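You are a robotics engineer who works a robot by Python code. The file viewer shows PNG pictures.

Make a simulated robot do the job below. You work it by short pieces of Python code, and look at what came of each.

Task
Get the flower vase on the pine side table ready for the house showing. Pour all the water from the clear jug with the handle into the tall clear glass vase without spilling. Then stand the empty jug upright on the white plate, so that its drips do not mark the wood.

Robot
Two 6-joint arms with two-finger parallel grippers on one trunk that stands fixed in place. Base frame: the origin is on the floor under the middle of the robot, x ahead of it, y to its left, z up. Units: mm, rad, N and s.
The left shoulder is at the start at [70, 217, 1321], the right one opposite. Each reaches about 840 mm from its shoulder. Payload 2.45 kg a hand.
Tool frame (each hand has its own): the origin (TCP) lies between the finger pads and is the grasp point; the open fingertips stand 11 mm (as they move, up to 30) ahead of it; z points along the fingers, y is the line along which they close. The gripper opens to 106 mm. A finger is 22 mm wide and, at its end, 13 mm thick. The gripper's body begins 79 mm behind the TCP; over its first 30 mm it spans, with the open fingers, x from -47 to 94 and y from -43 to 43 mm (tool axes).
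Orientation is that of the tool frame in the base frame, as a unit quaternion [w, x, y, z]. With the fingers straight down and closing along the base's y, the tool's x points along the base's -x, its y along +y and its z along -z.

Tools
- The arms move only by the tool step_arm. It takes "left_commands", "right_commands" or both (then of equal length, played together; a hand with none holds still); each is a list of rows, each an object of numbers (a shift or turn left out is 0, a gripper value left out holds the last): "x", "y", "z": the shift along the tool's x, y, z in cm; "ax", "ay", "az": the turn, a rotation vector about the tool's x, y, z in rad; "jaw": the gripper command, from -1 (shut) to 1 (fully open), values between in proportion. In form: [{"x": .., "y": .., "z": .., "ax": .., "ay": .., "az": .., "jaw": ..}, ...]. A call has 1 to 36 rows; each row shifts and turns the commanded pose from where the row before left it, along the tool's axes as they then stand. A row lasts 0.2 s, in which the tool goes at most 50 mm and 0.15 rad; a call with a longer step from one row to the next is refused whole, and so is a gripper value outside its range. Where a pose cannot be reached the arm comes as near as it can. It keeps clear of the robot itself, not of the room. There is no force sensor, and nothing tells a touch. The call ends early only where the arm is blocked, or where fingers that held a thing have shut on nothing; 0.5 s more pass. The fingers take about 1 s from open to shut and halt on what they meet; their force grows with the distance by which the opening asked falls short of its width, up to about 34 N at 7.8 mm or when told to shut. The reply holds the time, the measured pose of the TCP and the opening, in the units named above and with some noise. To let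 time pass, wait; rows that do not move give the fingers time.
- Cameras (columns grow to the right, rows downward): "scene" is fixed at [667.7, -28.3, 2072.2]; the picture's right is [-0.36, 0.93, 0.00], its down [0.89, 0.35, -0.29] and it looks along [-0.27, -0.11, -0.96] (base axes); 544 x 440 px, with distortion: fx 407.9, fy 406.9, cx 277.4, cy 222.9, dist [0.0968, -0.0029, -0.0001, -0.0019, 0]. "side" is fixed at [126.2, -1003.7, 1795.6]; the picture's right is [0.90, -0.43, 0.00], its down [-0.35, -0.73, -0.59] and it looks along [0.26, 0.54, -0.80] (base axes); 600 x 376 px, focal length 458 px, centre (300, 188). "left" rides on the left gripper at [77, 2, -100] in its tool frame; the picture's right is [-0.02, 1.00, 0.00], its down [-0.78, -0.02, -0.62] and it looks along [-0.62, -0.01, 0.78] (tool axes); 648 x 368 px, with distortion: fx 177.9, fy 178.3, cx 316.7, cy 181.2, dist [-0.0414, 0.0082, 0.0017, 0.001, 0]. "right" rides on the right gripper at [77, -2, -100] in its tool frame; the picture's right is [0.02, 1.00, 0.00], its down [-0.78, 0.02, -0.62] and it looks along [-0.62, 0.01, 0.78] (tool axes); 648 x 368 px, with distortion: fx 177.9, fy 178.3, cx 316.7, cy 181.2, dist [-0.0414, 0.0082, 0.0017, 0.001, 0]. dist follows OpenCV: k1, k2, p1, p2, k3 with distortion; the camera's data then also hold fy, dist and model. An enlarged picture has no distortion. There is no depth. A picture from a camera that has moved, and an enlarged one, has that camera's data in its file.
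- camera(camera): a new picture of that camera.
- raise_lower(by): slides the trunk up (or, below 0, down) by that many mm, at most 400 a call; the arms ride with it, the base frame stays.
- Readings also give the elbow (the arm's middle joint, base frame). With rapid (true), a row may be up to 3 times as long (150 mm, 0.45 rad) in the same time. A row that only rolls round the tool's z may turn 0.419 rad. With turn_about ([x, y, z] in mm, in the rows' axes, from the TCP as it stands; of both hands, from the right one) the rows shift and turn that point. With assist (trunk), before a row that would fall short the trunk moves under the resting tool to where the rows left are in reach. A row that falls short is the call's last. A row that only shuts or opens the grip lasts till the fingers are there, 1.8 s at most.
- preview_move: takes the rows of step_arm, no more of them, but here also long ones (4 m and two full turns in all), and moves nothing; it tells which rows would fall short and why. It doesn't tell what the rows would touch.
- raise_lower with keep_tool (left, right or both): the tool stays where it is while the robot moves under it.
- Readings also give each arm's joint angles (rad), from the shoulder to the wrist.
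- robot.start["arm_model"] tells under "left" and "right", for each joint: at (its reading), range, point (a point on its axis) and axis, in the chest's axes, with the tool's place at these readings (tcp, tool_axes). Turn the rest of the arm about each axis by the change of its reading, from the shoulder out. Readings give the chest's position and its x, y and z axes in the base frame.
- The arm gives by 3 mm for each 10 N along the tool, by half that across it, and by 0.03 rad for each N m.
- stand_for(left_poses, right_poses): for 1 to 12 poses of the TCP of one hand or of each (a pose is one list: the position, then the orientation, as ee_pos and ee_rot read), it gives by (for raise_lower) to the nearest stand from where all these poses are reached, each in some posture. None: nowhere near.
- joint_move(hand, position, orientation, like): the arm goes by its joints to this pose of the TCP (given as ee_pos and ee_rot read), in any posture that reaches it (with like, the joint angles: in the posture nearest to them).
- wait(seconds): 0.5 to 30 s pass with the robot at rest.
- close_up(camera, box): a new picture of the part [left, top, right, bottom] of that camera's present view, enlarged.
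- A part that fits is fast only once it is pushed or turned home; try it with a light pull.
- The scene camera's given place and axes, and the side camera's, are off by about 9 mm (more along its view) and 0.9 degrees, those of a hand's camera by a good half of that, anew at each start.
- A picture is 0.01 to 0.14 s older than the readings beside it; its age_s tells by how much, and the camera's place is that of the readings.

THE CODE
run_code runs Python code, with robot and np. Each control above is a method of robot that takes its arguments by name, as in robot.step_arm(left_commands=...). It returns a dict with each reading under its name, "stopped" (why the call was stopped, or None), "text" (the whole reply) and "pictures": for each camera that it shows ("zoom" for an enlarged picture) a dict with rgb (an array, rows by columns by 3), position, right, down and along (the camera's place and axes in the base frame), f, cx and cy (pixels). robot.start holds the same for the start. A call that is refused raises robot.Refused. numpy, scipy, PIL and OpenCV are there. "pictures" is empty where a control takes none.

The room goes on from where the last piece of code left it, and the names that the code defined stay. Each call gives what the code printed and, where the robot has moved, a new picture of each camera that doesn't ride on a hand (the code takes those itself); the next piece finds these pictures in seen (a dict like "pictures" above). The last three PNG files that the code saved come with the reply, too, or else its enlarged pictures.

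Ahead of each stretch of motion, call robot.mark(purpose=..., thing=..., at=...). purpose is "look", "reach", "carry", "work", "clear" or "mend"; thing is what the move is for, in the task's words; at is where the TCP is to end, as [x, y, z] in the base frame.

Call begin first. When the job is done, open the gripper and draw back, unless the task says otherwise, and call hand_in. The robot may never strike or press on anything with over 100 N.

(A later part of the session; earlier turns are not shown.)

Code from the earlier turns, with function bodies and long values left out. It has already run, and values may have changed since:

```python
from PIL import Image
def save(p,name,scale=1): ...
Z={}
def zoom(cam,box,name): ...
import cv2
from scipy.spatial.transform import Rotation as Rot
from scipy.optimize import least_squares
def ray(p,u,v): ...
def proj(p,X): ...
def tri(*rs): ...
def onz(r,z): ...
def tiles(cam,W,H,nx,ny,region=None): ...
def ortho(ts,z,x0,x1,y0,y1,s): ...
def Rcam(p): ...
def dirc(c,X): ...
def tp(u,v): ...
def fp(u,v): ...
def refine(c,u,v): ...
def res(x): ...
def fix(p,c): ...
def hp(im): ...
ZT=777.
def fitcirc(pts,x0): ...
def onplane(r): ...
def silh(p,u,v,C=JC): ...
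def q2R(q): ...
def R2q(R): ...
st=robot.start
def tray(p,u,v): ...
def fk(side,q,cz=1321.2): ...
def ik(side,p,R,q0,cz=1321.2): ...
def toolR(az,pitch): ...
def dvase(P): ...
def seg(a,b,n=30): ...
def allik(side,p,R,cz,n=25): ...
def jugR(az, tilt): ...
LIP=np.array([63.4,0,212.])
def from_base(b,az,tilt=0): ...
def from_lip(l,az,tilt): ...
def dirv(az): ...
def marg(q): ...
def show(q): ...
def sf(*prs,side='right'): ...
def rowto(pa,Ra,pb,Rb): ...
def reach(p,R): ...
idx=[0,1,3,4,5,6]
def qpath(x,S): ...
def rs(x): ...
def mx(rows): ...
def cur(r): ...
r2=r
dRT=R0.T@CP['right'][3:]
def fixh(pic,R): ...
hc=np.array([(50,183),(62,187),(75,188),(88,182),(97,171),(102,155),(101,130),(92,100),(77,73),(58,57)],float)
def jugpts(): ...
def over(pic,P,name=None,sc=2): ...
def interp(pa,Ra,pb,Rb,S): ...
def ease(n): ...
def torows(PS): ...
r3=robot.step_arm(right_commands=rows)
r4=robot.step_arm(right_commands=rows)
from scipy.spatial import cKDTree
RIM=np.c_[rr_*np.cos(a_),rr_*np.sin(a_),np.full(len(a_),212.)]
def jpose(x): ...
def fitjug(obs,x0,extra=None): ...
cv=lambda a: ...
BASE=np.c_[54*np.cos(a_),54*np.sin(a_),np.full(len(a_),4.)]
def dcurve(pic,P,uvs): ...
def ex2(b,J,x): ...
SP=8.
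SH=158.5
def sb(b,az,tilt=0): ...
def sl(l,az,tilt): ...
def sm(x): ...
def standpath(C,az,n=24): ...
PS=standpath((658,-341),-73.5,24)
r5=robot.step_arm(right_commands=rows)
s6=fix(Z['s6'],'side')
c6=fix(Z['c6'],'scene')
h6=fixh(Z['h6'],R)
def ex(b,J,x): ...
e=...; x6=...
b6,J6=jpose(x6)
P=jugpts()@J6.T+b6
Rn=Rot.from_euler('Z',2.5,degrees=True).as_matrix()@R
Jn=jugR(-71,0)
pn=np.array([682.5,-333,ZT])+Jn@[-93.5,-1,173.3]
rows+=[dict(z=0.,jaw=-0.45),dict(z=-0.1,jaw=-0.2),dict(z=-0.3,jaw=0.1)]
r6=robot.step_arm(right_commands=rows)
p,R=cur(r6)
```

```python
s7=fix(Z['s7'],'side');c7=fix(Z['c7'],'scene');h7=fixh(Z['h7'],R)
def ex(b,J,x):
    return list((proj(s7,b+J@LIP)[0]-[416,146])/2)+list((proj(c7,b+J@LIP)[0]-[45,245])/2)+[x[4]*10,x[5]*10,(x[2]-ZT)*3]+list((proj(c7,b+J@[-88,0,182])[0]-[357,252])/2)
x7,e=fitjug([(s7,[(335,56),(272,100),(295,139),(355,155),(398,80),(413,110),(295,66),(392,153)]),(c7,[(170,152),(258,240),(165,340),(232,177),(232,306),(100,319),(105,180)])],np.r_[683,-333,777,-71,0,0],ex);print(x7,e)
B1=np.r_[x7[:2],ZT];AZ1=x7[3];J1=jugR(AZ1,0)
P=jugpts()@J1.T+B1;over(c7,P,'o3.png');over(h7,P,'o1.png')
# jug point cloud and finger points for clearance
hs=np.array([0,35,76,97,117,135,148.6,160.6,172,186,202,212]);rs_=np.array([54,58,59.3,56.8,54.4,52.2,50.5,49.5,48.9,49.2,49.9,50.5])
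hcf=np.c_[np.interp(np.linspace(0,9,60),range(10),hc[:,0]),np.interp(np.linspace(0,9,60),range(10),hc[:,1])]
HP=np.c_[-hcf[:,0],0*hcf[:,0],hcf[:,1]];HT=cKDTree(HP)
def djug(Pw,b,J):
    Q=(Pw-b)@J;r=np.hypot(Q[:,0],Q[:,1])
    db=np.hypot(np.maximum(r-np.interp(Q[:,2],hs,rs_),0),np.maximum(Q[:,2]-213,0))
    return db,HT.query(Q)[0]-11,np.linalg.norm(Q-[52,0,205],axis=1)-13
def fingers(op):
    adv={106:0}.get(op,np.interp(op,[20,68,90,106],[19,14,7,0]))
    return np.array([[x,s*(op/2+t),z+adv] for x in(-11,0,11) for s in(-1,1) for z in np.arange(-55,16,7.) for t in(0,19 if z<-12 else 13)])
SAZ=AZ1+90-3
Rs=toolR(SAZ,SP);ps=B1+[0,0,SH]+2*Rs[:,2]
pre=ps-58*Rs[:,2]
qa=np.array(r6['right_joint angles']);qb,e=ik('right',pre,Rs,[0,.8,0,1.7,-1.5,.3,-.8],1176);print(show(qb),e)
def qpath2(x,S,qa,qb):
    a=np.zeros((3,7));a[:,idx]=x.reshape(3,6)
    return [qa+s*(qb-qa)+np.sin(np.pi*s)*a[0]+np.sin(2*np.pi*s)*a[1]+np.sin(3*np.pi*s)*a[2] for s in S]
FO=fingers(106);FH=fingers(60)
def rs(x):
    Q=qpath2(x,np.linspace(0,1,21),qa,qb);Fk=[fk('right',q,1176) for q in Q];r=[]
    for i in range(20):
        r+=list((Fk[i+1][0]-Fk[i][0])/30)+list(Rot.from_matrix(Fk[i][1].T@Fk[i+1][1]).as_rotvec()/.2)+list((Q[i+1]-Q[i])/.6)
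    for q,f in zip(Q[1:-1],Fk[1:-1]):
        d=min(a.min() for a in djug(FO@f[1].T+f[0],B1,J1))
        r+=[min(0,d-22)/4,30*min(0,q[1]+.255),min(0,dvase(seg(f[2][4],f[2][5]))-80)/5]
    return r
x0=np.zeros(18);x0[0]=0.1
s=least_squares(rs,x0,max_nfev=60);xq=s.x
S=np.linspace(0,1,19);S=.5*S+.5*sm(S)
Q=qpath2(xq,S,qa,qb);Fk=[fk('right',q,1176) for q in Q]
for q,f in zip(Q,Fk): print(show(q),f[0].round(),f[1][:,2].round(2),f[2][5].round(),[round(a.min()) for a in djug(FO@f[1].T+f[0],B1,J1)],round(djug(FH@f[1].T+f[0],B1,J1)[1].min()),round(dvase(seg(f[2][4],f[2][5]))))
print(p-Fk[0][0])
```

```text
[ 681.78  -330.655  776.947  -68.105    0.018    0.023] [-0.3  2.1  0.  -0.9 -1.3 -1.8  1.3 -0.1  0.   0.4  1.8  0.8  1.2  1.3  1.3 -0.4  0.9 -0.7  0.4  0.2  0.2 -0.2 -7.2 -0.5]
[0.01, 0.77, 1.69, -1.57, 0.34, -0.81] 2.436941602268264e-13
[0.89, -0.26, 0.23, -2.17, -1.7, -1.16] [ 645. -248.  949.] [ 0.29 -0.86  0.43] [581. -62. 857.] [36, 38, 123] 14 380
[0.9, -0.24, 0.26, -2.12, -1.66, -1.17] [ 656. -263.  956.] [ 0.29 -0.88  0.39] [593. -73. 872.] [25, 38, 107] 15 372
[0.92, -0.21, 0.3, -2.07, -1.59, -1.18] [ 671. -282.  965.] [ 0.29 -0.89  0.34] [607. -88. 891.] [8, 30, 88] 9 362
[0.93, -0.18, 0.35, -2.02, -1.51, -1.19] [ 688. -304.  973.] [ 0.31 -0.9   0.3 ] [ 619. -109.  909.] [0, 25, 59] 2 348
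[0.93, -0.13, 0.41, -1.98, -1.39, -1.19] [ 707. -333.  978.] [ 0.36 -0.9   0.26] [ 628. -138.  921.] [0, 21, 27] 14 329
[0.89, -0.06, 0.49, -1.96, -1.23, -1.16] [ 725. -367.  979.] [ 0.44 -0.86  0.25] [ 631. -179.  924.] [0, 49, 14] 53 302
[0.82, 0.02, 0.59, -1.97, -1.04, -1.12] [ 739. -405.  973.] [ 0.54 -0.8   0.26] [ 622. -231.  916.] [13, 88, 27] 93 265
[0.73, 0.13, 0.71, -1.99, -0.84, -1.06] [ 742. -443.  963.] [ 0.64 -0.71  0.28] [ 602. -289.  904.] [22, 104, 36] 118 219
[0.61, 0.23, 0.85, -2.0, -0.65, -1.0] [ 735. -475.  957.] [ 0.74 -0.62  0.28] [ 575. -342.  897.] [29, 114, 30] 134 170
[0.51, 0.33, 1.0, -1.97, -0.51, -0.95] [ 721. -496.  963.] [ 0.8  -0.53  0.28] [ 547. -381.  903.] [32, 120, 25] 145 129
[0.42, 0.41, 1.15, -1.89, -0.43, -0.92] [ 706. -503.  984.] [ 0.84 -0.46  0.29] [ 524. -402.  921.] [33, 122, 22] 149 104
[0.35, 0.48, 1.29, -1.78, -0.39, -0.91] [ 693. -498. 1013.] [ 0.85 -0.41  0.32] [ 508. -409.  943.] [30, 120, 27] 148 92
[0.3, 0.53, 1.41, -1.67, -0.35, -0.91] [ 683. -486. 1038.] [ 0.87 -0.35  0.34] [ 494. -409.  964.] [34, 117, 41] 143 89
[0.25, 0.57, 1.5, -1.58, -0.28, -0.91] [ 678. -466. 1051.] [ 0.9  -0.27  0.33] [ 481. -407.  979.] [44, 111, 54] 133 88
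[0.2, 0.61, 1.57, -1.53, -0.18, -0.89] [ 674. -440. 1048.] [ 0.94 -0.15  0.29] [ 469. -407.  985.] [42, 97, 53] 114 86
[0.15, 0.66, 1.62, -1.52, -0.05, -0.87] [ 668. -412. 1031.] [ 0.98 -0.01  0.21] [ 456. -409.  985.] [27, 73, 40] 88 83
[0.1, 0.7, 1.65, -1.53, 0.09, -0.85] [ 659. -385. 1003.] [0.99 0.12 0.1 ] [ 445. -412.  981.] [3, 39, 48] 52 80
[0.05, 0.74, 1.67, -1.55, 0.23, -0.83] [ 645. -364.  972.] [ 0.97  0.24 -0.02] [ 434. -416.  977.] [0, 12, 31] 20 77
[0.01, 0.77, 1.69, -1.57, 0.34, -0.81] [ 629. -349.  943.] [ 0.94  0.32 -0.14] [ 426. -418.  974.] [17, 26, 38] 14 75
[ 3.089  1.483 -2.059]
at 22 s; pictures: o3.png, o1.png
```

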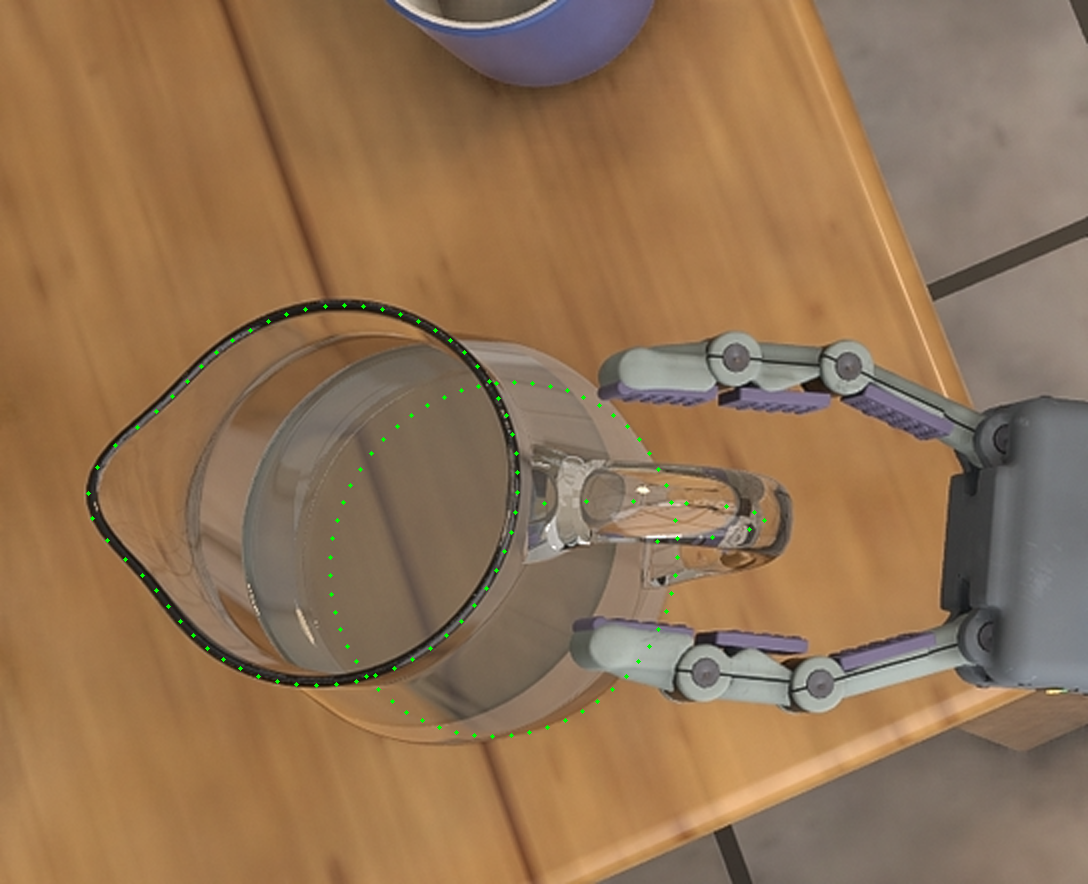

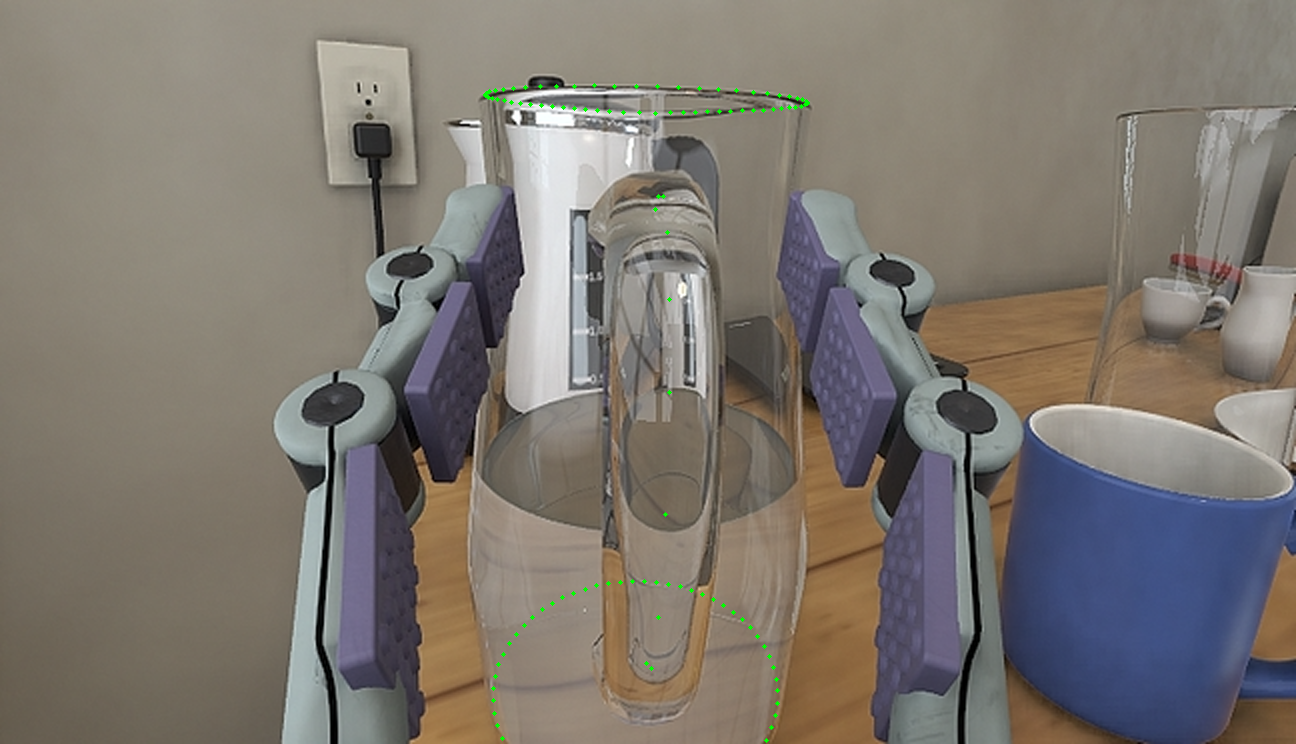

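```python
from scipy.interpolate import CubicSpline,PchipInterpolator
def key(az,pi,D,z,q):
    Rk=toolR(az,pi);pk=B1-D*dirv(az);pk[2]=z;q,e=ik('right',pk,Rk,q,1176);print(show(q),round(e));return q
k1=key(-66,-22,105,995,qa);k2=key(-42,-16,100,1015,k1)
k3=k2+(qb-k2)*.72
ks=[0,.2,.45,.8,1];sp=PchipInterpolator(ks,np.array([qa,k1,k2,k3,qb]))
Sg=np.linspace(0,1,41);A=np.c_[np.sin(np.pi*Sg),np.sin(2*np.pi*Sg),np.sin(3*np.pi*Sg)]
x0=np.linalg.lstsq(A,(sp(Sg)-qa-Sg[:,None]*(qb-qa))[:,idx],rcond=None)[0].ravel()
PALM=np.array([[x,y,-79] for x in(-47,-20,0,30) for y in(-43,0,43)]+[[0,0,-50],[0,0,-20]])
def rs(x):
    Sg=np.linspace(0,1,25);Q=qpath2(x,Sg,qa,qb);Fk=[fk('right',q,1176) for q in Q];r=[]
    for i in range(24):
        r+=list((Fk[i+1][0]-Fk[i][0])/30)+list(Rot.from_matrix(Fk[i][1].T@Fk[i+1][1]).as_rotvec()/.2)+list((Q[i+1]-Q[i])/.6)
    for s_,q,f in zip(Sg[1:-1],Q[1:-1],Fk[1:-1]):
        d=min(a.min() for a in djug(np.vstack([FO,PALM[:12]])@f[1].T+f[0],B1,J1))
        r+=[min(0,d-(26 if s_<.85 else 17))/3,30*min(0,q[1]+.255),min(0,dvase(seg(f[2][4],f[2][5]))-80)/5,min(0,np.linalg.norm((f[0]-B1)[:2])-55)/3]
    return r
s=least_squares(rs,x0,max_nfev=60);xq=s.x
S=np.linspace(0,1,19);S=.5*S+.5*sm(S)
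Q=qpath2(xq,S,qa,qb);Fk=[fk('right',q,1176) for q in Q]
for q,f in zip(Q,Fk): print(show(q),f[0].round(),f[1][:,2].round(2),f[2][5].round(),[round(a.min()) for a in djug(FO@f[1].T+f[0],B1,J1)],round(djug(FH@f[1].T+f[0],B1,J1)[1].min()),round(dvase(seg(f[2][4],f[2][5]))))
PS=[(p,R)]+[(f[0],f[1]) for f in Fk[1:]];rows=torows(PS);rows[0]['jaw']=1
print(mx(rows),robot.preview_move(right_commands=rows)['text'])
```

```text
[0.56, -0.33, 0.95, -2.25, -1.37, -1.45] 0
[0.12, -0.34, 1.71, -2.05, -0.66, -1.63] 0
[0.89, -0.26, 0.23, -2.17, -1.7, -1.16] [ 645. -248.  949.] [ 0.29 -0.86  0.43] [581. -62. 857.] [36, 38, 123] 14 380
[0.8, -0.25, 0.36, -2.21, -1.63, -1.16] [ 647. -248.  942.] [ 0.33 -0.84  0.43] [575. -66. 849.] [38, 40, 127] 17 380
[0.7, -0.25, 0.51, -2.26, -1.54, -1.17] [ 647. -248.  937.] [ 0.38 -0.82  0.44] [565. -71. 842.] [37, 39, 127] 17 381
[0.58, -0.25, 0.69, -2.32, -1.43, -1.18] [ 644. -249.  934.] [ 0.43 -0.78  0.44] [549. -79. 838.] [35, 36, 126] 13 383
[0.46, -0.25, 0.89, -2.36, -1.28, -1.19] [ 639. -248.  934.] [ 0.51 -0.74  0.44] [529. -88. 838.] [35, 32, 125] 9 385
[0.33, -0.26, 1.1, -2.39, -1.09, -1.19] [ 634. -246.  934.] [ 0.6  -0.68  0.42] [504. -99. 843.] [34, 28, 123] 5 383
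[0.2, -0.26, 1.3, -2.4, -0.88, -1.2] [ 630. -243.  935.] [ 0.71 -0.6   0.38] [ 476. -114.  853.] [32, 27, 121] 4 376
[0.09, -0.24, 1.48, -2.37, -0.65, -1.19] [ 624. -241.  934.] [ 0.81 -0.49  0.32] [ 448. -134.  864.] [31, 27, 119] 4 359
[-0.0, -0.19, 1.63, -2.31, -0.44, -1.17] [ 615. -241.  932.] [ 0.89 -0.38  0.27] [ 422. -159.  873.] [31, 26, 117] 2 334
[-0.08, -0.1, 1.74, -2.22, -0.29, -1.14] [ 603. -246.  930.] [ 0.94 -0.26  0.23] [ 400. -190.  879.] [32, 26, 116] -1 305
[-0.13, 0.03, 1.81, -2.12, -0.19, -1.09] [ 593. -258.  928.] [ 0.97 -0.15  0.21] [ 383. -225.  883.] [32, 26, 113] 4 273
[-0.17, 0.18, 1.84, -2.02, -0.15, -1.04] [ 587. -277.  928.] [ 0.98 -0.07  0.19] [ 375. -261.  887.] [32, 26, 106] 11 239
[-0.17, 0.33, 1.85, -1.92, -0.12, -0.98] [ 588. -297.  929.] [ 0.99 -0.01  0.16] [ 374. -296.  894.] [30, 28, 95] 20 205
[-0.16, 0.47, 1.83, -1.84, -0.08, -0.93] [ 594. -316.  932.] [0.99 0.05 0.12] [ 379. -328.  906.] [28, 28, 83] 28 172
[-0.13, 0.57, 1.8, -1.76, -0.02, -0.89] [ 604. -330.  935.] [0.99 0.11 0.07] [ 389. -355.  920.] [26, 30, 70] 26 144
[-0.1, 0.65, 1.77, -1.7, 0.07, -0.86] [ 614. -339.  937.] [0.99 0.17 0.01] [ 400. -376.  934.] [23, 30, 58] 21 121
[-0.06, 0.7, 1.74, -1.65, 0.17, -0.84] [ 621. -344.  939.] [ 0.97  0.23 -0.05] [ 410. -394.  949.] [20, 29, 49] 17 102
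[-0.02, 0.74, 1.71, -1.6, 0.26, -0.82] [ 626. -347.  941.] [ 0.96  0.28 -0.1 ] [ 419. -407.  962.] [18, 27, 43] 15 87
[0.01, 0.77, 1.69, -1.57, 0.34, -0.81] [ 629. -349.  943.] [ 0.94  0.32 -0.14] [ 426. -418.  974.] [17, 26, 38] 14 75
(np.float64(2.073373864594263), np.float64(0.1594140963896616)) right hand would fall short: row 4, 5, 6, 7, 8, 9, 10, 11, 12, 13, 14, 15, 16, 17, 18 (row 4: the arm would meet the robot's body; short by 4.0 mm and 0.105 rad; another posture of the arm reaches the last pose; with assist the robot looks for a place from which the rows are in reach)
at 22 s; pictures: scene, side
```

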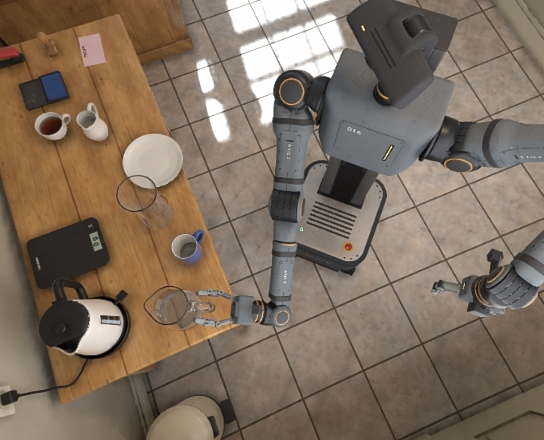

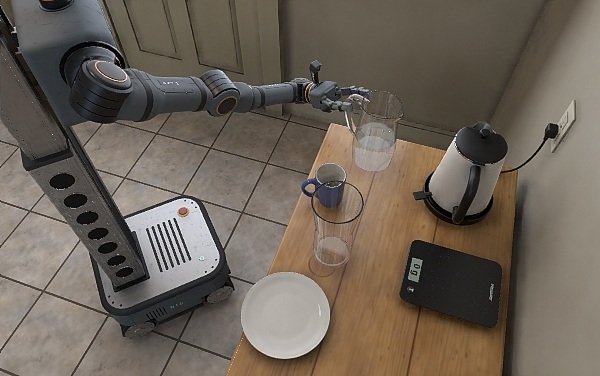

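```python
k1=key(-66,-22,80,1010,qa);k2=key(-42,-16,35,1050,k1);k3=key(-3,-12,75,1030,k2+(qb-k2)*.7);k3[4:]=[-1.7,-.05,-.95]
ks=[0,.22,.48,.78,1];sp=PchipInterpolator(ks,np.array([qa,k1,k2,k3,qb]))
x0=np.linalg.lstsq(A,(sp(Sg)-qa-Sg[:,None]*(qb-qa))[:,idx],rcond=None)[0].ravel()
MC=np.array([509,-397.])
def dmug(P):
    P=np.atleast_2d(P);d=[np.hypot(np.maximum(np.linalg.norm(P[:,:2]-c,axis=1)-r,0),np.maximum(P[:,2]-875,0)).min() for c,r in((MC,42),(MC+[-55,10],20))];return min(d)
q2lim=lambda q1:np.interp(q1,[.2,.55,.72,.9],[-.12,-.205,-.255,-.29])
def rs(x):
    Sg=np.linspace(0,1,25);Q=qpath2(x,Sg,qa,qb);Fk=[fk('right',q,1176) for q in Q];r=[]
    for i in range(24):
        r+=list((Fk[i+1][0]-Fk[i][0])/30)+list(Rot.from_matrix(Fk[i][1].T@Fk[i+1][1]).as_rotvec()/.2)+list((Q[i+1]-Q[i])/.6)
    for s_,q,f in zip(Sg[1:-1],Q[1:-1],Fk[1:-1]):
        d=min(a.min() for a in djug(np.vstack([FO,PALM[:12]])@f[1].T+f[0],B1,J1))
        r+=[min(0,d-(28 if s_<.85 else 18))/3,60*min(0,q[1]-q2lim(q[0])),min(0,dvase(seg(f[2][4],f[2][5]))-80)/5,min(0,dmug(seg(f[0],f[2][5]))-80)/5,min(0,f[0][2]-1030)/5*(.3<s_<.65)]
    return r
s=least_squares(rs,x0,max_nfev=60);xq=s.x
S=np.linspace(0,1,19);S=.5*S+.5*sm(S)
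Q=qpath2(xq,S,qa,qb);Fk=[fk('right',q,1176) for q in Q]
for q,f in zip(Q,Fk): print(show(q),f[0].round(),f[1][:,2].round(2),f[2][5].round(),[round(a.min()) for a in djug(np.vstack([FO,PALM[:12]])@f[1].T+f[0],B1,J1)],round(djug(FH@f[1].T+f[0],B1,J1)[1].min()),round(dvase(seg(f[2][4],f[2][5]))),round(dmug(seg(f[0],f[2][5]))))
PS=[(p,R)]+[(f[0],f[1]) for f in Fk[1:]];rows=torows(PS);rows[0]['jaw']=1
print(mx(rows),robot.preview_move(right_commands=rows)['text'])
zoom('side',[270,55,350,125],'w1');zoom('scene',[225,280,305,340],'w2')
```

```text
[0.57, -0.29, 0.99, -2.21, -1.33, -1.48] 0
[0.31, -0.16, 1.61, -1.75, -0.69, -1.79] 0
[-0.07, 0.52, 1.98, -0.75, -0.27, -1.91] 0
[0.89, -0.26, 0.23, -2.17, -1.7, -1.16] [ 645. -248.  949.] [ 0.29 -0.86  0.43] [581. -62. 857.] [36, 38, 123] 14 380 176
[0.89, -0.26, 0.29, -2.18, -1.72, -1.2] [ 643. -247.  968.] [ 0.25 -0.86  0.44] [589. -60. 872.] [34, 33, 117] 12 381 184
[0.88, -0.27, 0.36, -2.18, -1.74, -1.26] [ 640. -247.  990.] [ 0.19 -0.87  0.45] [598. -58. 892.] [29, 29, 114] 18 383 195
[0.87, -0.27, 0.45, -2.19, -1.74, -1.33] [ 639. -249. 1012.] [ 0.15 -0.88  0.45] [606. -57. 915.] [34, 27, 114] 33 385 207
[0.85, -0.27, 0.58, -2.18, -1.69, -1.41] [ 641. -254. 1033.] [ 0.14 -0.89  0.43] [611. -60. 941.] [48, 29, 115] 49 385 220
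[0.8, -0.27, 0.74, -2.16, -1.58, -1.51] [ 649. -265. 1050.] [ 0.18 -0.9   0.39] [611. -69. 965.] [59, 30, 114] 62 383 231
[0.72, -0.26, 0.94, -2.12, -1.39, -1.6] [ 661. -281. 1063.] [ 0.28 -0.89  0.36] [601. -88. 985.] [59, 28, 112] 69 375 239
[0.61, -0.22, 1.17, -2.06, -1.15, -1.68] [ 670. -302. 1073.] [ 0.42 -0.84  0.35] [ 580. -120.  996.] [39, 28, 106] 76 359 236
[0.47, -0.15, 1.41, -1.98, -0.89, -1.7] [ 666. -321. 1080.] [ 0.56 -0.74  0.39] [ 545. -162.  997.] [27, 31, 105] 79 328 215
[0.31, -0.04, 1.62, -1.89, -0.67, -1.65] [ 648. -334. 1084.] [ 0.67 -0.6   0.44] [ 502. -205.  990.] [28, 34, 107] 79 289 184
[0.17, 0.09, 1.78, -1.8, -0.51, -1.54] [ 625. -339. 1082.] [ 0.76 -0.45  0.47] [ 459. -242.  980.] [43, 53, 112] 82 251 157
[0.05, 0.24, 1.88, -1.73, -0.42, -1.37] [ 607. -339. 1072.] [ 0.83 -0.31  0.46] [ 426. -272.  971.] [65, 74, 119] 88 221 138
[-0.03, 0.38, 1.91, -1.67, -0.35, -1.2] [ 599. -339. 1056.] [ 0.89 -0.19  0.42] [ 407. -299.  964.] [62, 77, 107] 84 196 120
[-0.07, 0.5, 1.91, -1.63, -0.27, -1.05] [ 601. -340. 1036.] [ 0.93 -0.08  0.35] [ 399. -323.  959.] [47, 64, 87] 69 173 105
[-0.08, 0.59, 1.87, -1.61, -0.17, -0.95] [ 609. -341. 1015.] [0.96 0.03 0.26] [ 400. -347.  958.] [28, 44, 66] 47 150 94
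[-0.07, 0.66, 1.82, -1.59, -0.04, -0.88] [ 618. -342.  994.] [0.98 0.12 0.16] [ 406. -369.  960.] [18, 26, 48] 24 127 89
[-0.04, 0.71, 1.77, -1.58, 0.1, -0.84] [ 625. -343.  974.] [0.98 0.21 0.05] [ 413. -388.  964.] [17, 19, 39] 10 107 90
[-0.01, 0.74, 1.73, -1.57, 0.23, -0.82] [ 629. -346.  957.] [ 0.96  0.27 -0.05] [ 420. -405.  969.] [17, 21, 34] 10 89 87
[0.01, 0.77, 1.69, -1.57, 0.34, -0.81] [ 629. -349.  943.] [ 0.94  0.32 -0.14] [ 426. -418.  974.] [17, 26, 38] 14 75 80
(np.float64(2.453094392025437), np.float64(0.19956050052813715)) every row is in reach
w1 (376, 600, 3) {'position': array([  126.2, -1003.7,  1795.6]), 'right': array([ 0.903, -0.43 ,  0.   ]), 'down': array([-0.346, -0.727, -0.594]), 'along': array([ 0.255,  0.536, -0.805]), 'f': 2462.6, 'cx': 246.3, 'cy': 714.4, 'age_s': 0.044}
w2 (442, 544, 3) {'position': array([ 667.7,  -28.3, 2072.2]), 'right': array([-0.363,  0.932,  0.   ]), 'down': array([ 0.892,  0.347, -0.29 ]), 'along': array([-0.27 , -0.105, -0.957]), 'f': 2783.2, 'cx': 356.1, 'cy': -371.2, 'age_s': 0.025}
at 22 s; pictures: scene, side, w1.png, w2.png
```

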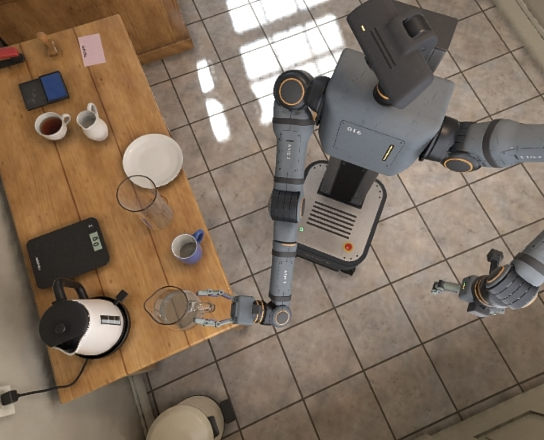

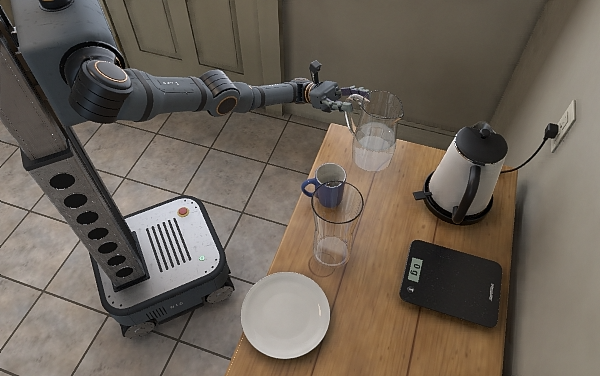

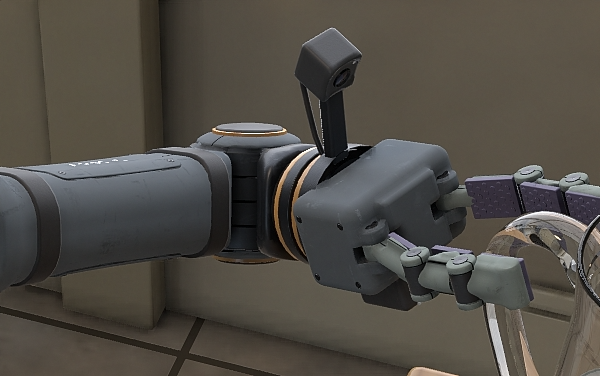

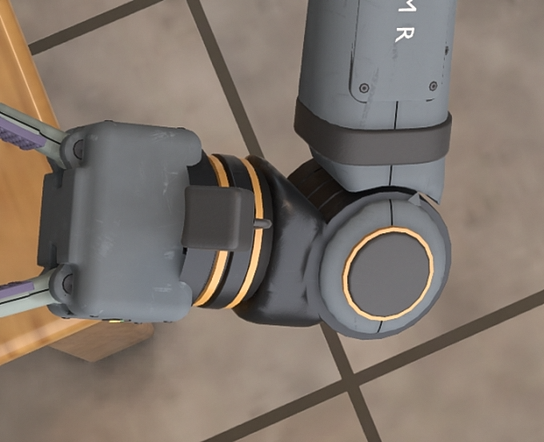

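```python
S=np.linspace(0,1,26);S=.5*S+.5*sm(S)
Q=qpath2(xq,S,qa,qb);Fk=[fk('right',q,1176) for q in Q]
PS=[(p,R)]+[(f[0],f[1]) for f in Fk[1:]];rows=torows(PS);rows[0]['jaw']=1
t=robot.preview_move(right_commands=rows)['text'];print(mx(rows),t)
assert 'every row' in t
robot.mark(purpose='reach',thing='clear jug with the handle',at=ps.round().tolist())
r7=robot.step_arm(right_commands=rows);print(r7['text'])
p,R=cur(r7);print(p-pre,Rot.from_matrix(Rs.T@R).as_rotvec())
zoom('right',[160,70,450,290],'h8');zoom('side',[300,75,440,180],'s8');zoom('scene',[125,255,235,340],'c8')
```

```text
(np.float64(1.810360918066856), np.float64(0.1445201042338072)) every row is in reach
time: 28.6
left_ee_pos: [402.3, 336.2, 1078.0]
left_ee_rot: [-0.001, 0.0, 1.0, 0.0]
left_opening: 106.1
left_joint angles: [-0.01, 2.37, 0.0, 2.059, 2.304, -1.216, 0.356]
left_elbow: [101.2, 425.7, 1388.3]
right_ee_pos: [628.1, -349.5, 941.5]
right_ee_rot: [-0.11, 0.743, 0.121, 0.649]
right_opening: 105.5
right_joint angles: [-0.007, 0.785, 0.0, 1.698, -1.517, 0.321, -0.838]
right_elbow: [100.1, -428.8, 966.5]
right joints allow a turn about the tool's z of: [3.84, -2.094]
trunk travel left (down, up): [-649.0, 291.0]
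chest position: [2.4, -0.8, 1176.2]
chest axes: [[1.0, 0.0, -0.0022], [0.0, 1.0, 0.0001], [0.0022, -0.0001, 1.0]]
[-1.213 -0.887 -1.794] [-0.     0.006  0.007]
h8 (372, 648, 3) {'position': array([ 543.1, -375.9, 1032.2]), 'right': array([ 0.327, -0.945,  0.014]), 'down': array([-0.678, -0.245, -0.693]), 'along': array([ 0.658,  0.216, -0.721]), 'f': 289.1, 'cx': 345.2, 'cy': 189.2, 'age_s': 0.023}
s8 (376, 600, 3) {'position': array([  126.2, -1003.7,  1795.6]), 'right': array([ 0.903, -0.43 ,  0.   ]), 'down': array([-0.346, -0.727, -0.594]), 'along': array([ 0.255,  0.536, -0.805]), 'f': 1641.7, 'cx': 49.3, 'cy': 404.6, 'age_s': 0.038}
c8 (442, 544, 3) {'position': array([ 667.7,  -28.3, 2072.2]), 'right': array([-0.363,  0.932,  0.   ]), 'down': array([ 0.892,  0.347, -0.29 ]), 'along': array([-0.27 , -0.105, -0.957]), 'f': 2053.7, 'cx': 755.2, 'cy': -151.9, 'age_s': 0.019}
at 29 s; pictures: scene, side, h8.png, s8.png, c8.png
```

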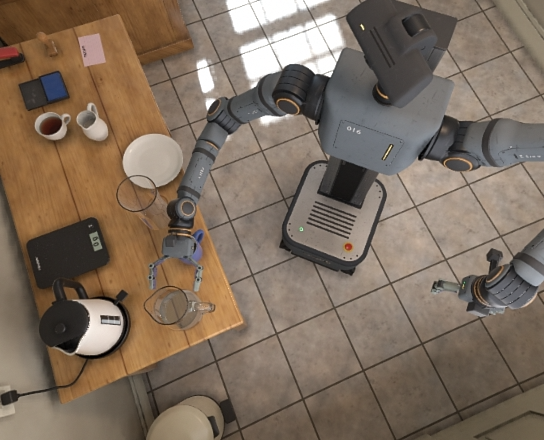

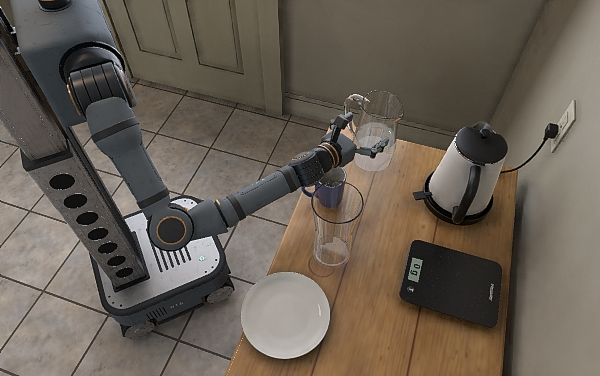

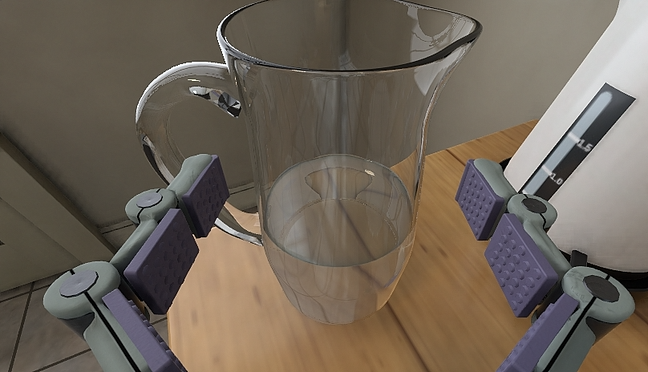

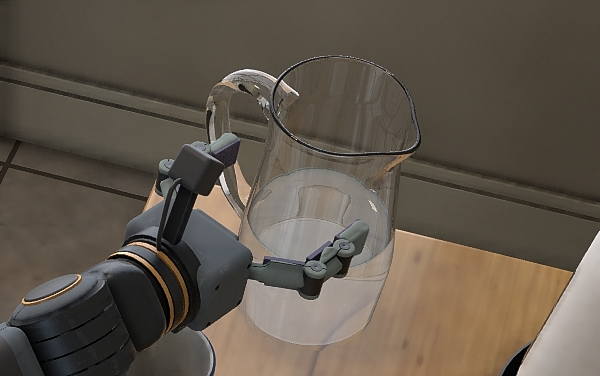

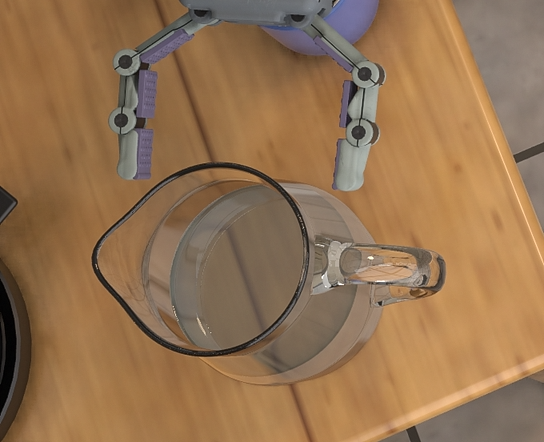

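```python
Rct=Rot.from_matrix([cur(rr)[1].T@Rcam(Z[k]) for rr,k in[(st,'j'),(r2,'h2'),(r3,'h3'),(r4,'h5'),(r5,'h6'),(r6,'h7'),(r7,'h8')]]).mean().as_matrix()
print(Rct,[ (cur(rr)[1].T@(Z[k]['position']-cur(rr)[0])).round(1) for rr,k in[(st,'j'),(r2,'h2'),(r3,'h3'),(r7,'h8')]])
fo=[('j',106.1,[(137,99),(513,104),(69,180),(577,184)]),('h2',68.5,[(181,83),(470,88),(134,159),(515,164)]),('h3',22.2,[(259,129),(393,131),(236,196),(415,198)]),('h7',58.6,[(204,132),(446,135),(166,201),(483,205)]),('h8',105.5,[(149,200),(534,206),(79,284),(601,289)])]
def camT(pic,x):
    q=dict(pic);q['position']=x[:3];q['right'],q['down'],q['along']=(Rot.from_rotvec(x[3:6]).as_matrix()@Rct).T;return q
def rs(x):
    r=list((x[3:6]-dRT)/.002)+[(x[6]-12)/.5]
    for i,(k,op,uv) in enumerate(fo):
        w=op/2+x[7];z=x[9+i];P=np.array([[x[6],-w,z],[x[6],w,z],[x[6],-w,z-x[8]],[x[6],w,z-x[8]]])
        r+=list((proj(camT(Z[k],x),P)-uv).ravel())
    r+=list((proj(camT(Z['j'],x),np.array([[11,-53,11],[11,53,11],[-11,-53,11],[-11,53,11]]))-[(205,56),(446,59),(216,93),(436,96)]).ravel()/1.5)
    return r
s=least_squares(rs,np.r_[75,-2,-95,dRT,12,13,31,-21,-7,-2,-5,-21]);XC=s.x;print(XC,np.round(s.fun,1))
h8=camT(Z['h8'],XC)
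# jug pose in the tool frame from rim + outline
def dsil(pic,b,J,uvs):
    out=[]
    for u,v in uvs:
        o,d=ray(pic,u,v);o=J.T@(o-b);d=J.T@d;t=np.arange(60,400,.5)[:,None];X=o+t*d
        out.append((np.hypot(X[:,0],X[:,1])-np.interp(X[:,2],hs,rs_)).min())
    return out
sil=[(246,125),(253,150),(258,180),(260,210),(266,255),(425,150),(420,185),(416,225),(409,262)]
def rs(x):
    b=R.T@(x[:3]-p);J=R.T@jugR(x[3],0)
    return dcurve(h8,RIM@J.T+b,[(220,33),(260,62),(340,71),(400,67),(440,55),(245,8),(420,7)])+list((proj(h8,b+J@LIP)[0]-[479,28])/2)+list(2*np.array(dsil(h8,b,J,sil)))
s=least_squares(rs,np.r_[B1,AZ1]);print(s.x,B1,AZ1,np.round(s.fun,1))
bT=R.T@(s.x[:3]-p);JT=R.T@jugR(s.x[3],0)
print('axis pt h158.5 in tool',bT+JT@[0,0,158.5])
over(h8,jugpts()@JT.T+bT,'o1.png')
s8=fix(Z['s8'],'side');c8=fix(Z['c8'],'scene')
for n,a,b_ in [('k2 r',(315,267),(126,62)),('k1 r',(344,246),(121,120)),('k2 l',(171,165),(366,74))]:
    X,e=tri(ray(s8,*a),ray(c8,*b_));print(n,e,'tool',(R.T@(X-p)).round(1),'jug',(J1.T@(X-B1)).round(1))
print('fixed cams axis in tool',R.T@(B1+[0,0,158.5]-p))
zoom('right',[185,95,285,175],'h9')
```

```text
[[ 0.022 -0.783 -0.621]
 [ 1.     0.017  0.013]
 [ 0.    -0.621  0.784]] [array([  78.2,   -0.3, -100.8]), array([  78.4,   -3.7, -100.7]), array([  77.8,   -2.9, -101.9]), array([  78. ,   -3. , -100.3])]
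[ 76.581  -0.977 -94.31   -0.002  -0.      0.001  11.917  13.057  32.507 -19.533  -5.252  -0.607  -2.774 -19.945] [-0.6  1.   0.7 -0.2 -0.5 -0.9  0.  -0.5  0.3 -0.1 -0.3  1.1 -1.2  0.   0.9 -0.4  1.   0.5 -1.1  0.2 -1.6 -0.5  1.4 -0.3  1.2  0.2 -1.2  0.4 -0.5
 -0.7  1.4  0.1  0.8  0.2 -0.4  0.2 -0.6 -0.5  0.9 -1.   0.1  0.2 -0.5  0.4  0.  -0.8  0.6 -0.1  0.3  0.5 -1.2  0.7]
[ 681.247 -328.622  777.088  -70.339] [ 681.78  -330.655  777.   ] -68.10512267185112 [-1.9 -0.3  1.6  0.2 -1.3 -1.3  0.3  1.6 -1.5  0.5 -1.8 -3.5 -2.   2.3 -0.8 -1.9 -1.4  3.2]
axis pt h158.5 in tool [ 1.733 -2.579 57.322]
k2 r [0.3, 0.3] tool [ 10.9  69.7 -51. ] jug [  64.5 -109.6  181.7]
k1 r [0.5, 0.5] tool [ 11.1  69.4 -19.1] jug [ 65.9 -78.  177.6]
k2 l [1.0, 1.0] tool [ 10.3 -62.7 -50.7] jug [ -67.7 -102.3  181.9]
fixed cams axis in tool [ 1.639 -0.482 57.182]
h9 (372, 648, 3) {'position': array([ 543.1, -375.9, 1032.2]), 'right': array([ 0.327, -0.945,  0.014]), 'down': array([-0.678, -0.245, -0.693]), 'along': array([ 0.658,  0.216, -0.721]), 'f': 798.0, 'cx': 700.8, 'cy': 399.9, 'age_s': 0.023}
at 29 s; pictures: o1.png, h9.png
```

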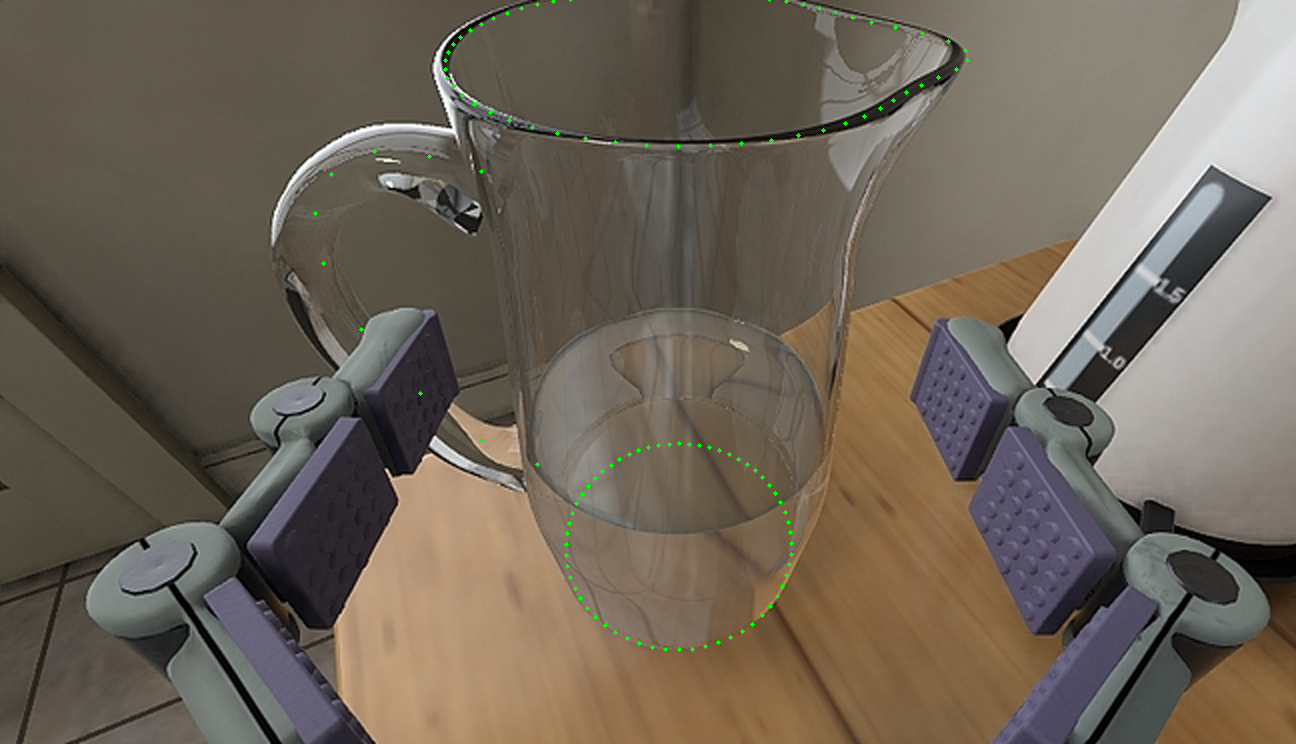

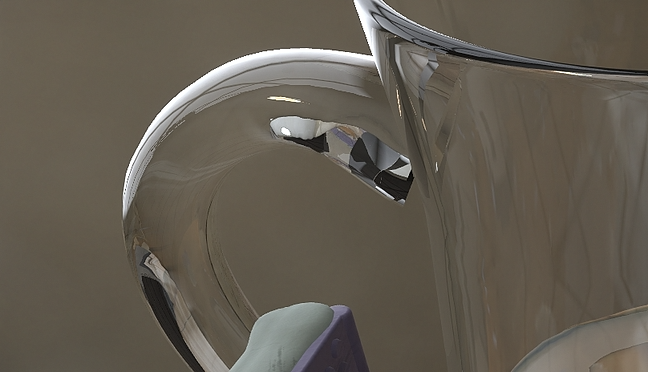

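```python
h9=camT(Z['h9'],XC);JT1=R.T@J1
def hpl(pic,uv,y=0):
    o,d=ray(pic,*uv);o=JT1.T@(o-bT);d=JT1.T@d;X=o+d*(y-o[1])/d[1];return X[[0,2]].round(1).tolist(),(d/d[1])[[0,2]].round(2).tolist()
for uv in [(404,205),(385,194),(365,182),(345,168),(325,156),(300,145),(275,143),(240,170),(222,215)]: print('under',hpl(h9,uv))
for uv in [(372,55),(330,49),(290,48),(240,57),(190,83),(150,125),(123,200)]: print('top',hpl(h9,uv))
print(JT1.T@(h9['position']-bT))
```

```text
under ([-55.4, 165.0], [-0.36, -0.63])
under ([-58.4, 167.5], [-0.38, -0.61])
under ([-61.5, 170.2], [-0.4, -0.59])
under ([-64.4, 173.3], [-0.42, -0.57])
under ([-67.3, 175.8], [-0.44, -0.55])
under ([-71.1, 178.1], [-0.47, -0.53])
under ([-75.5, 178.5], [-0.5, -0.53])
under ([-83.9, 173.1], [-0.56, -0.57])
under ([-91.1, 163.4], [-0.61, -0.64])
top ([-53.4, 194.5], [-0.34, -0.42])
top ([-60.2, 195.6], [-0.39, -0.41])
top ([-66.7, 195.8], [-0.44, -0.41])
top ([-75.6, 194.4], [-0.5, -0.42])
top ([-85.8, 189.9], [-0.57, -0.45])
top ([-96.1, 182.3], [-0.65, -0.5])
top ([-108.2, 167.1], [-0.73, -0.61])
[  -5.323 -140.209  252.893]
at 29 s; pictures: none, as the robot has not moved
```

```python
rows=[dict(x=-.06,y=-.11,z=.5,az=-.003,jaw=1),dict(x=-.08,y=-.13,z=1.1,az=-.003),dict(x=-.04,y=-.07,z=1.1),dict(z=.7)]
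robot.mark(purpose='reach',thing='clear jug with the handle',at=(B1+[0,0,154.5]).round().tolist())
r8=robot.step_arm(right_commands=rows)
pp,Rp=p,R;p,R=cur(r8);print(Rp.T@(p-pp),Rot.from_matrix(Rs.T@R).as_rotvec(),r8['right_opening'])
zoom('right',[150,70,470,300],'h10');zoom('side',[320,80,420,165],'s10');zoom('scene',[135,265,225,335],'c10')
```

```text
[-1.38  -3.536 33.395] [ 0.     0.004 -0.003] 105.5
h10 (372, 648, 3) {'position': array([ 573.5, -361. , 1025.7]), 'right': array([ 0.326, -0.945,  0.025]), 'down': array([-0.676, -0.251, -0.693]), 'along': array([ 0.661,  0.209, -0.721]), 'f': 275.6, 'cx': 336.1, 'cy': 180.9, 'age_s': 0.035}
s10 (376, 600, 3) {'position': array([  126.2, -1003.7,  1795.6]), 'right': array([ 0.903, -0.43 ,  0.   ]), 'down': array([-0.346, -0.727, -0.594]), 'along': array([ 0.255,  0.536, -0.805]), 'f': 2028.0, 'cx': -9.6, 'cy': 477.7, 'age_s': 0.017}
c10 (442, 544, 3) {'position': array([ 667.7,  -28.3, 2072.2]), 'right': array([-0.363,  0.932,  0.   ]), 'down': array([ 0.892,  0.347, -0.29 ]), 'along': array([-0.27 , -0.105, -0.957]), 'f': 2506.3, 'cx': 862.7, 'cy': -249.5, 'age_s': 0.031}
at 30 s; pictures: scene, side, h10.png, s10.png, c10.png
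```

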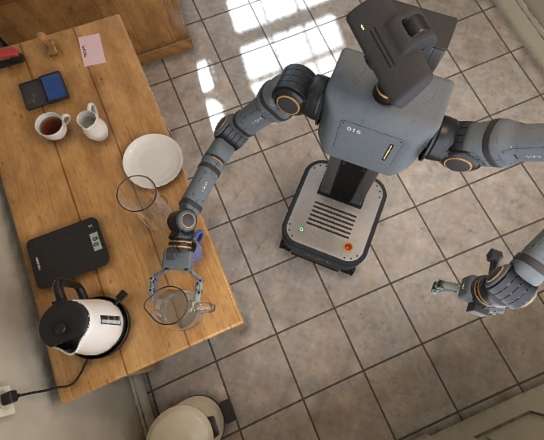

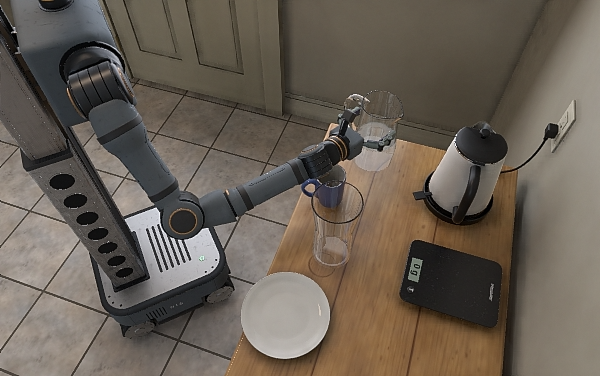

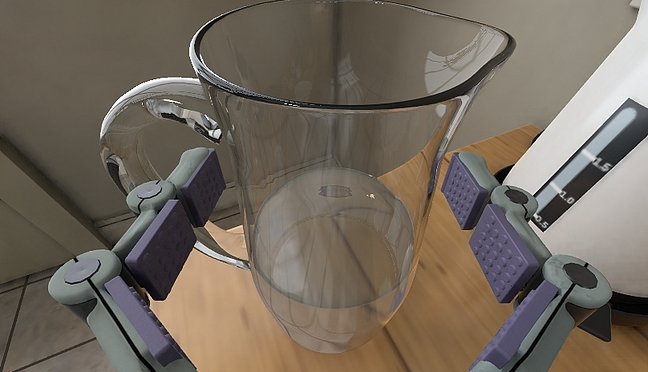

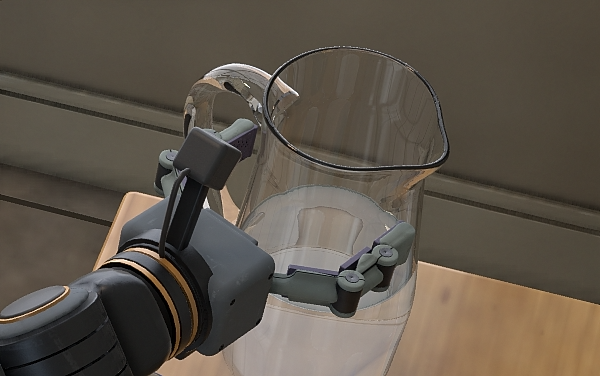

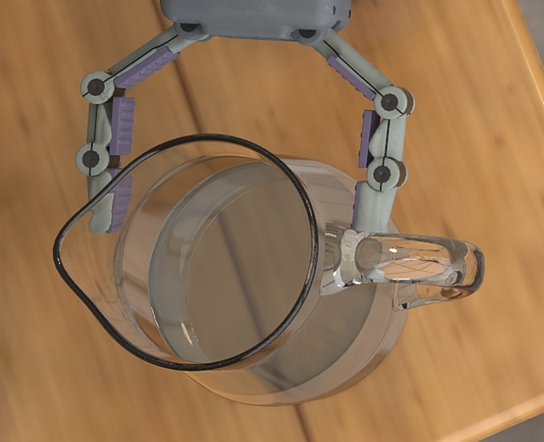

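```python
zoom('right',[225,135,310,245],'ga');zoom('right',[335,135,420,245],'gb')
for k in('ga','gb'):
    im=cv2.resize(Z[k]['rgb'][:,150:500],None,fx=3,fy=3,interpolation=cv2.INTER_CUBIC);Image.fromarray(cv2.convertScaleAbs(im,alpha=1.7,beta=-40)).save(k+'.png')
```

```text
ga (372, 648, 3) {'position': array([ 573.5, -361. , 1025.7]), 'right': array([ 0.326, -0.945,  0.025]), 'down': array([-0.676, -0.251, -0.693]), 'along': array([ 0.661,  0.209, -0.721]), 'f': 594.1, 'cx': 490.7, 'cy': 156.5, 'age_s': 0.035}
gb (372, 648, 3) {'position': array([ 573.5, -361. , 1025.7]), 'right': array([ 0.326, -0.945,  0.025]), 'down': array([-0.676, -0.251, -0.693]), 'along': array([ 0.661,  0.209, -0.721]), 'f': 593.6, 'cx': 118.4, 'cy': 156.7, 'age_s': 0.035}
at 30 s; pictures: ga.png, gb.png
```

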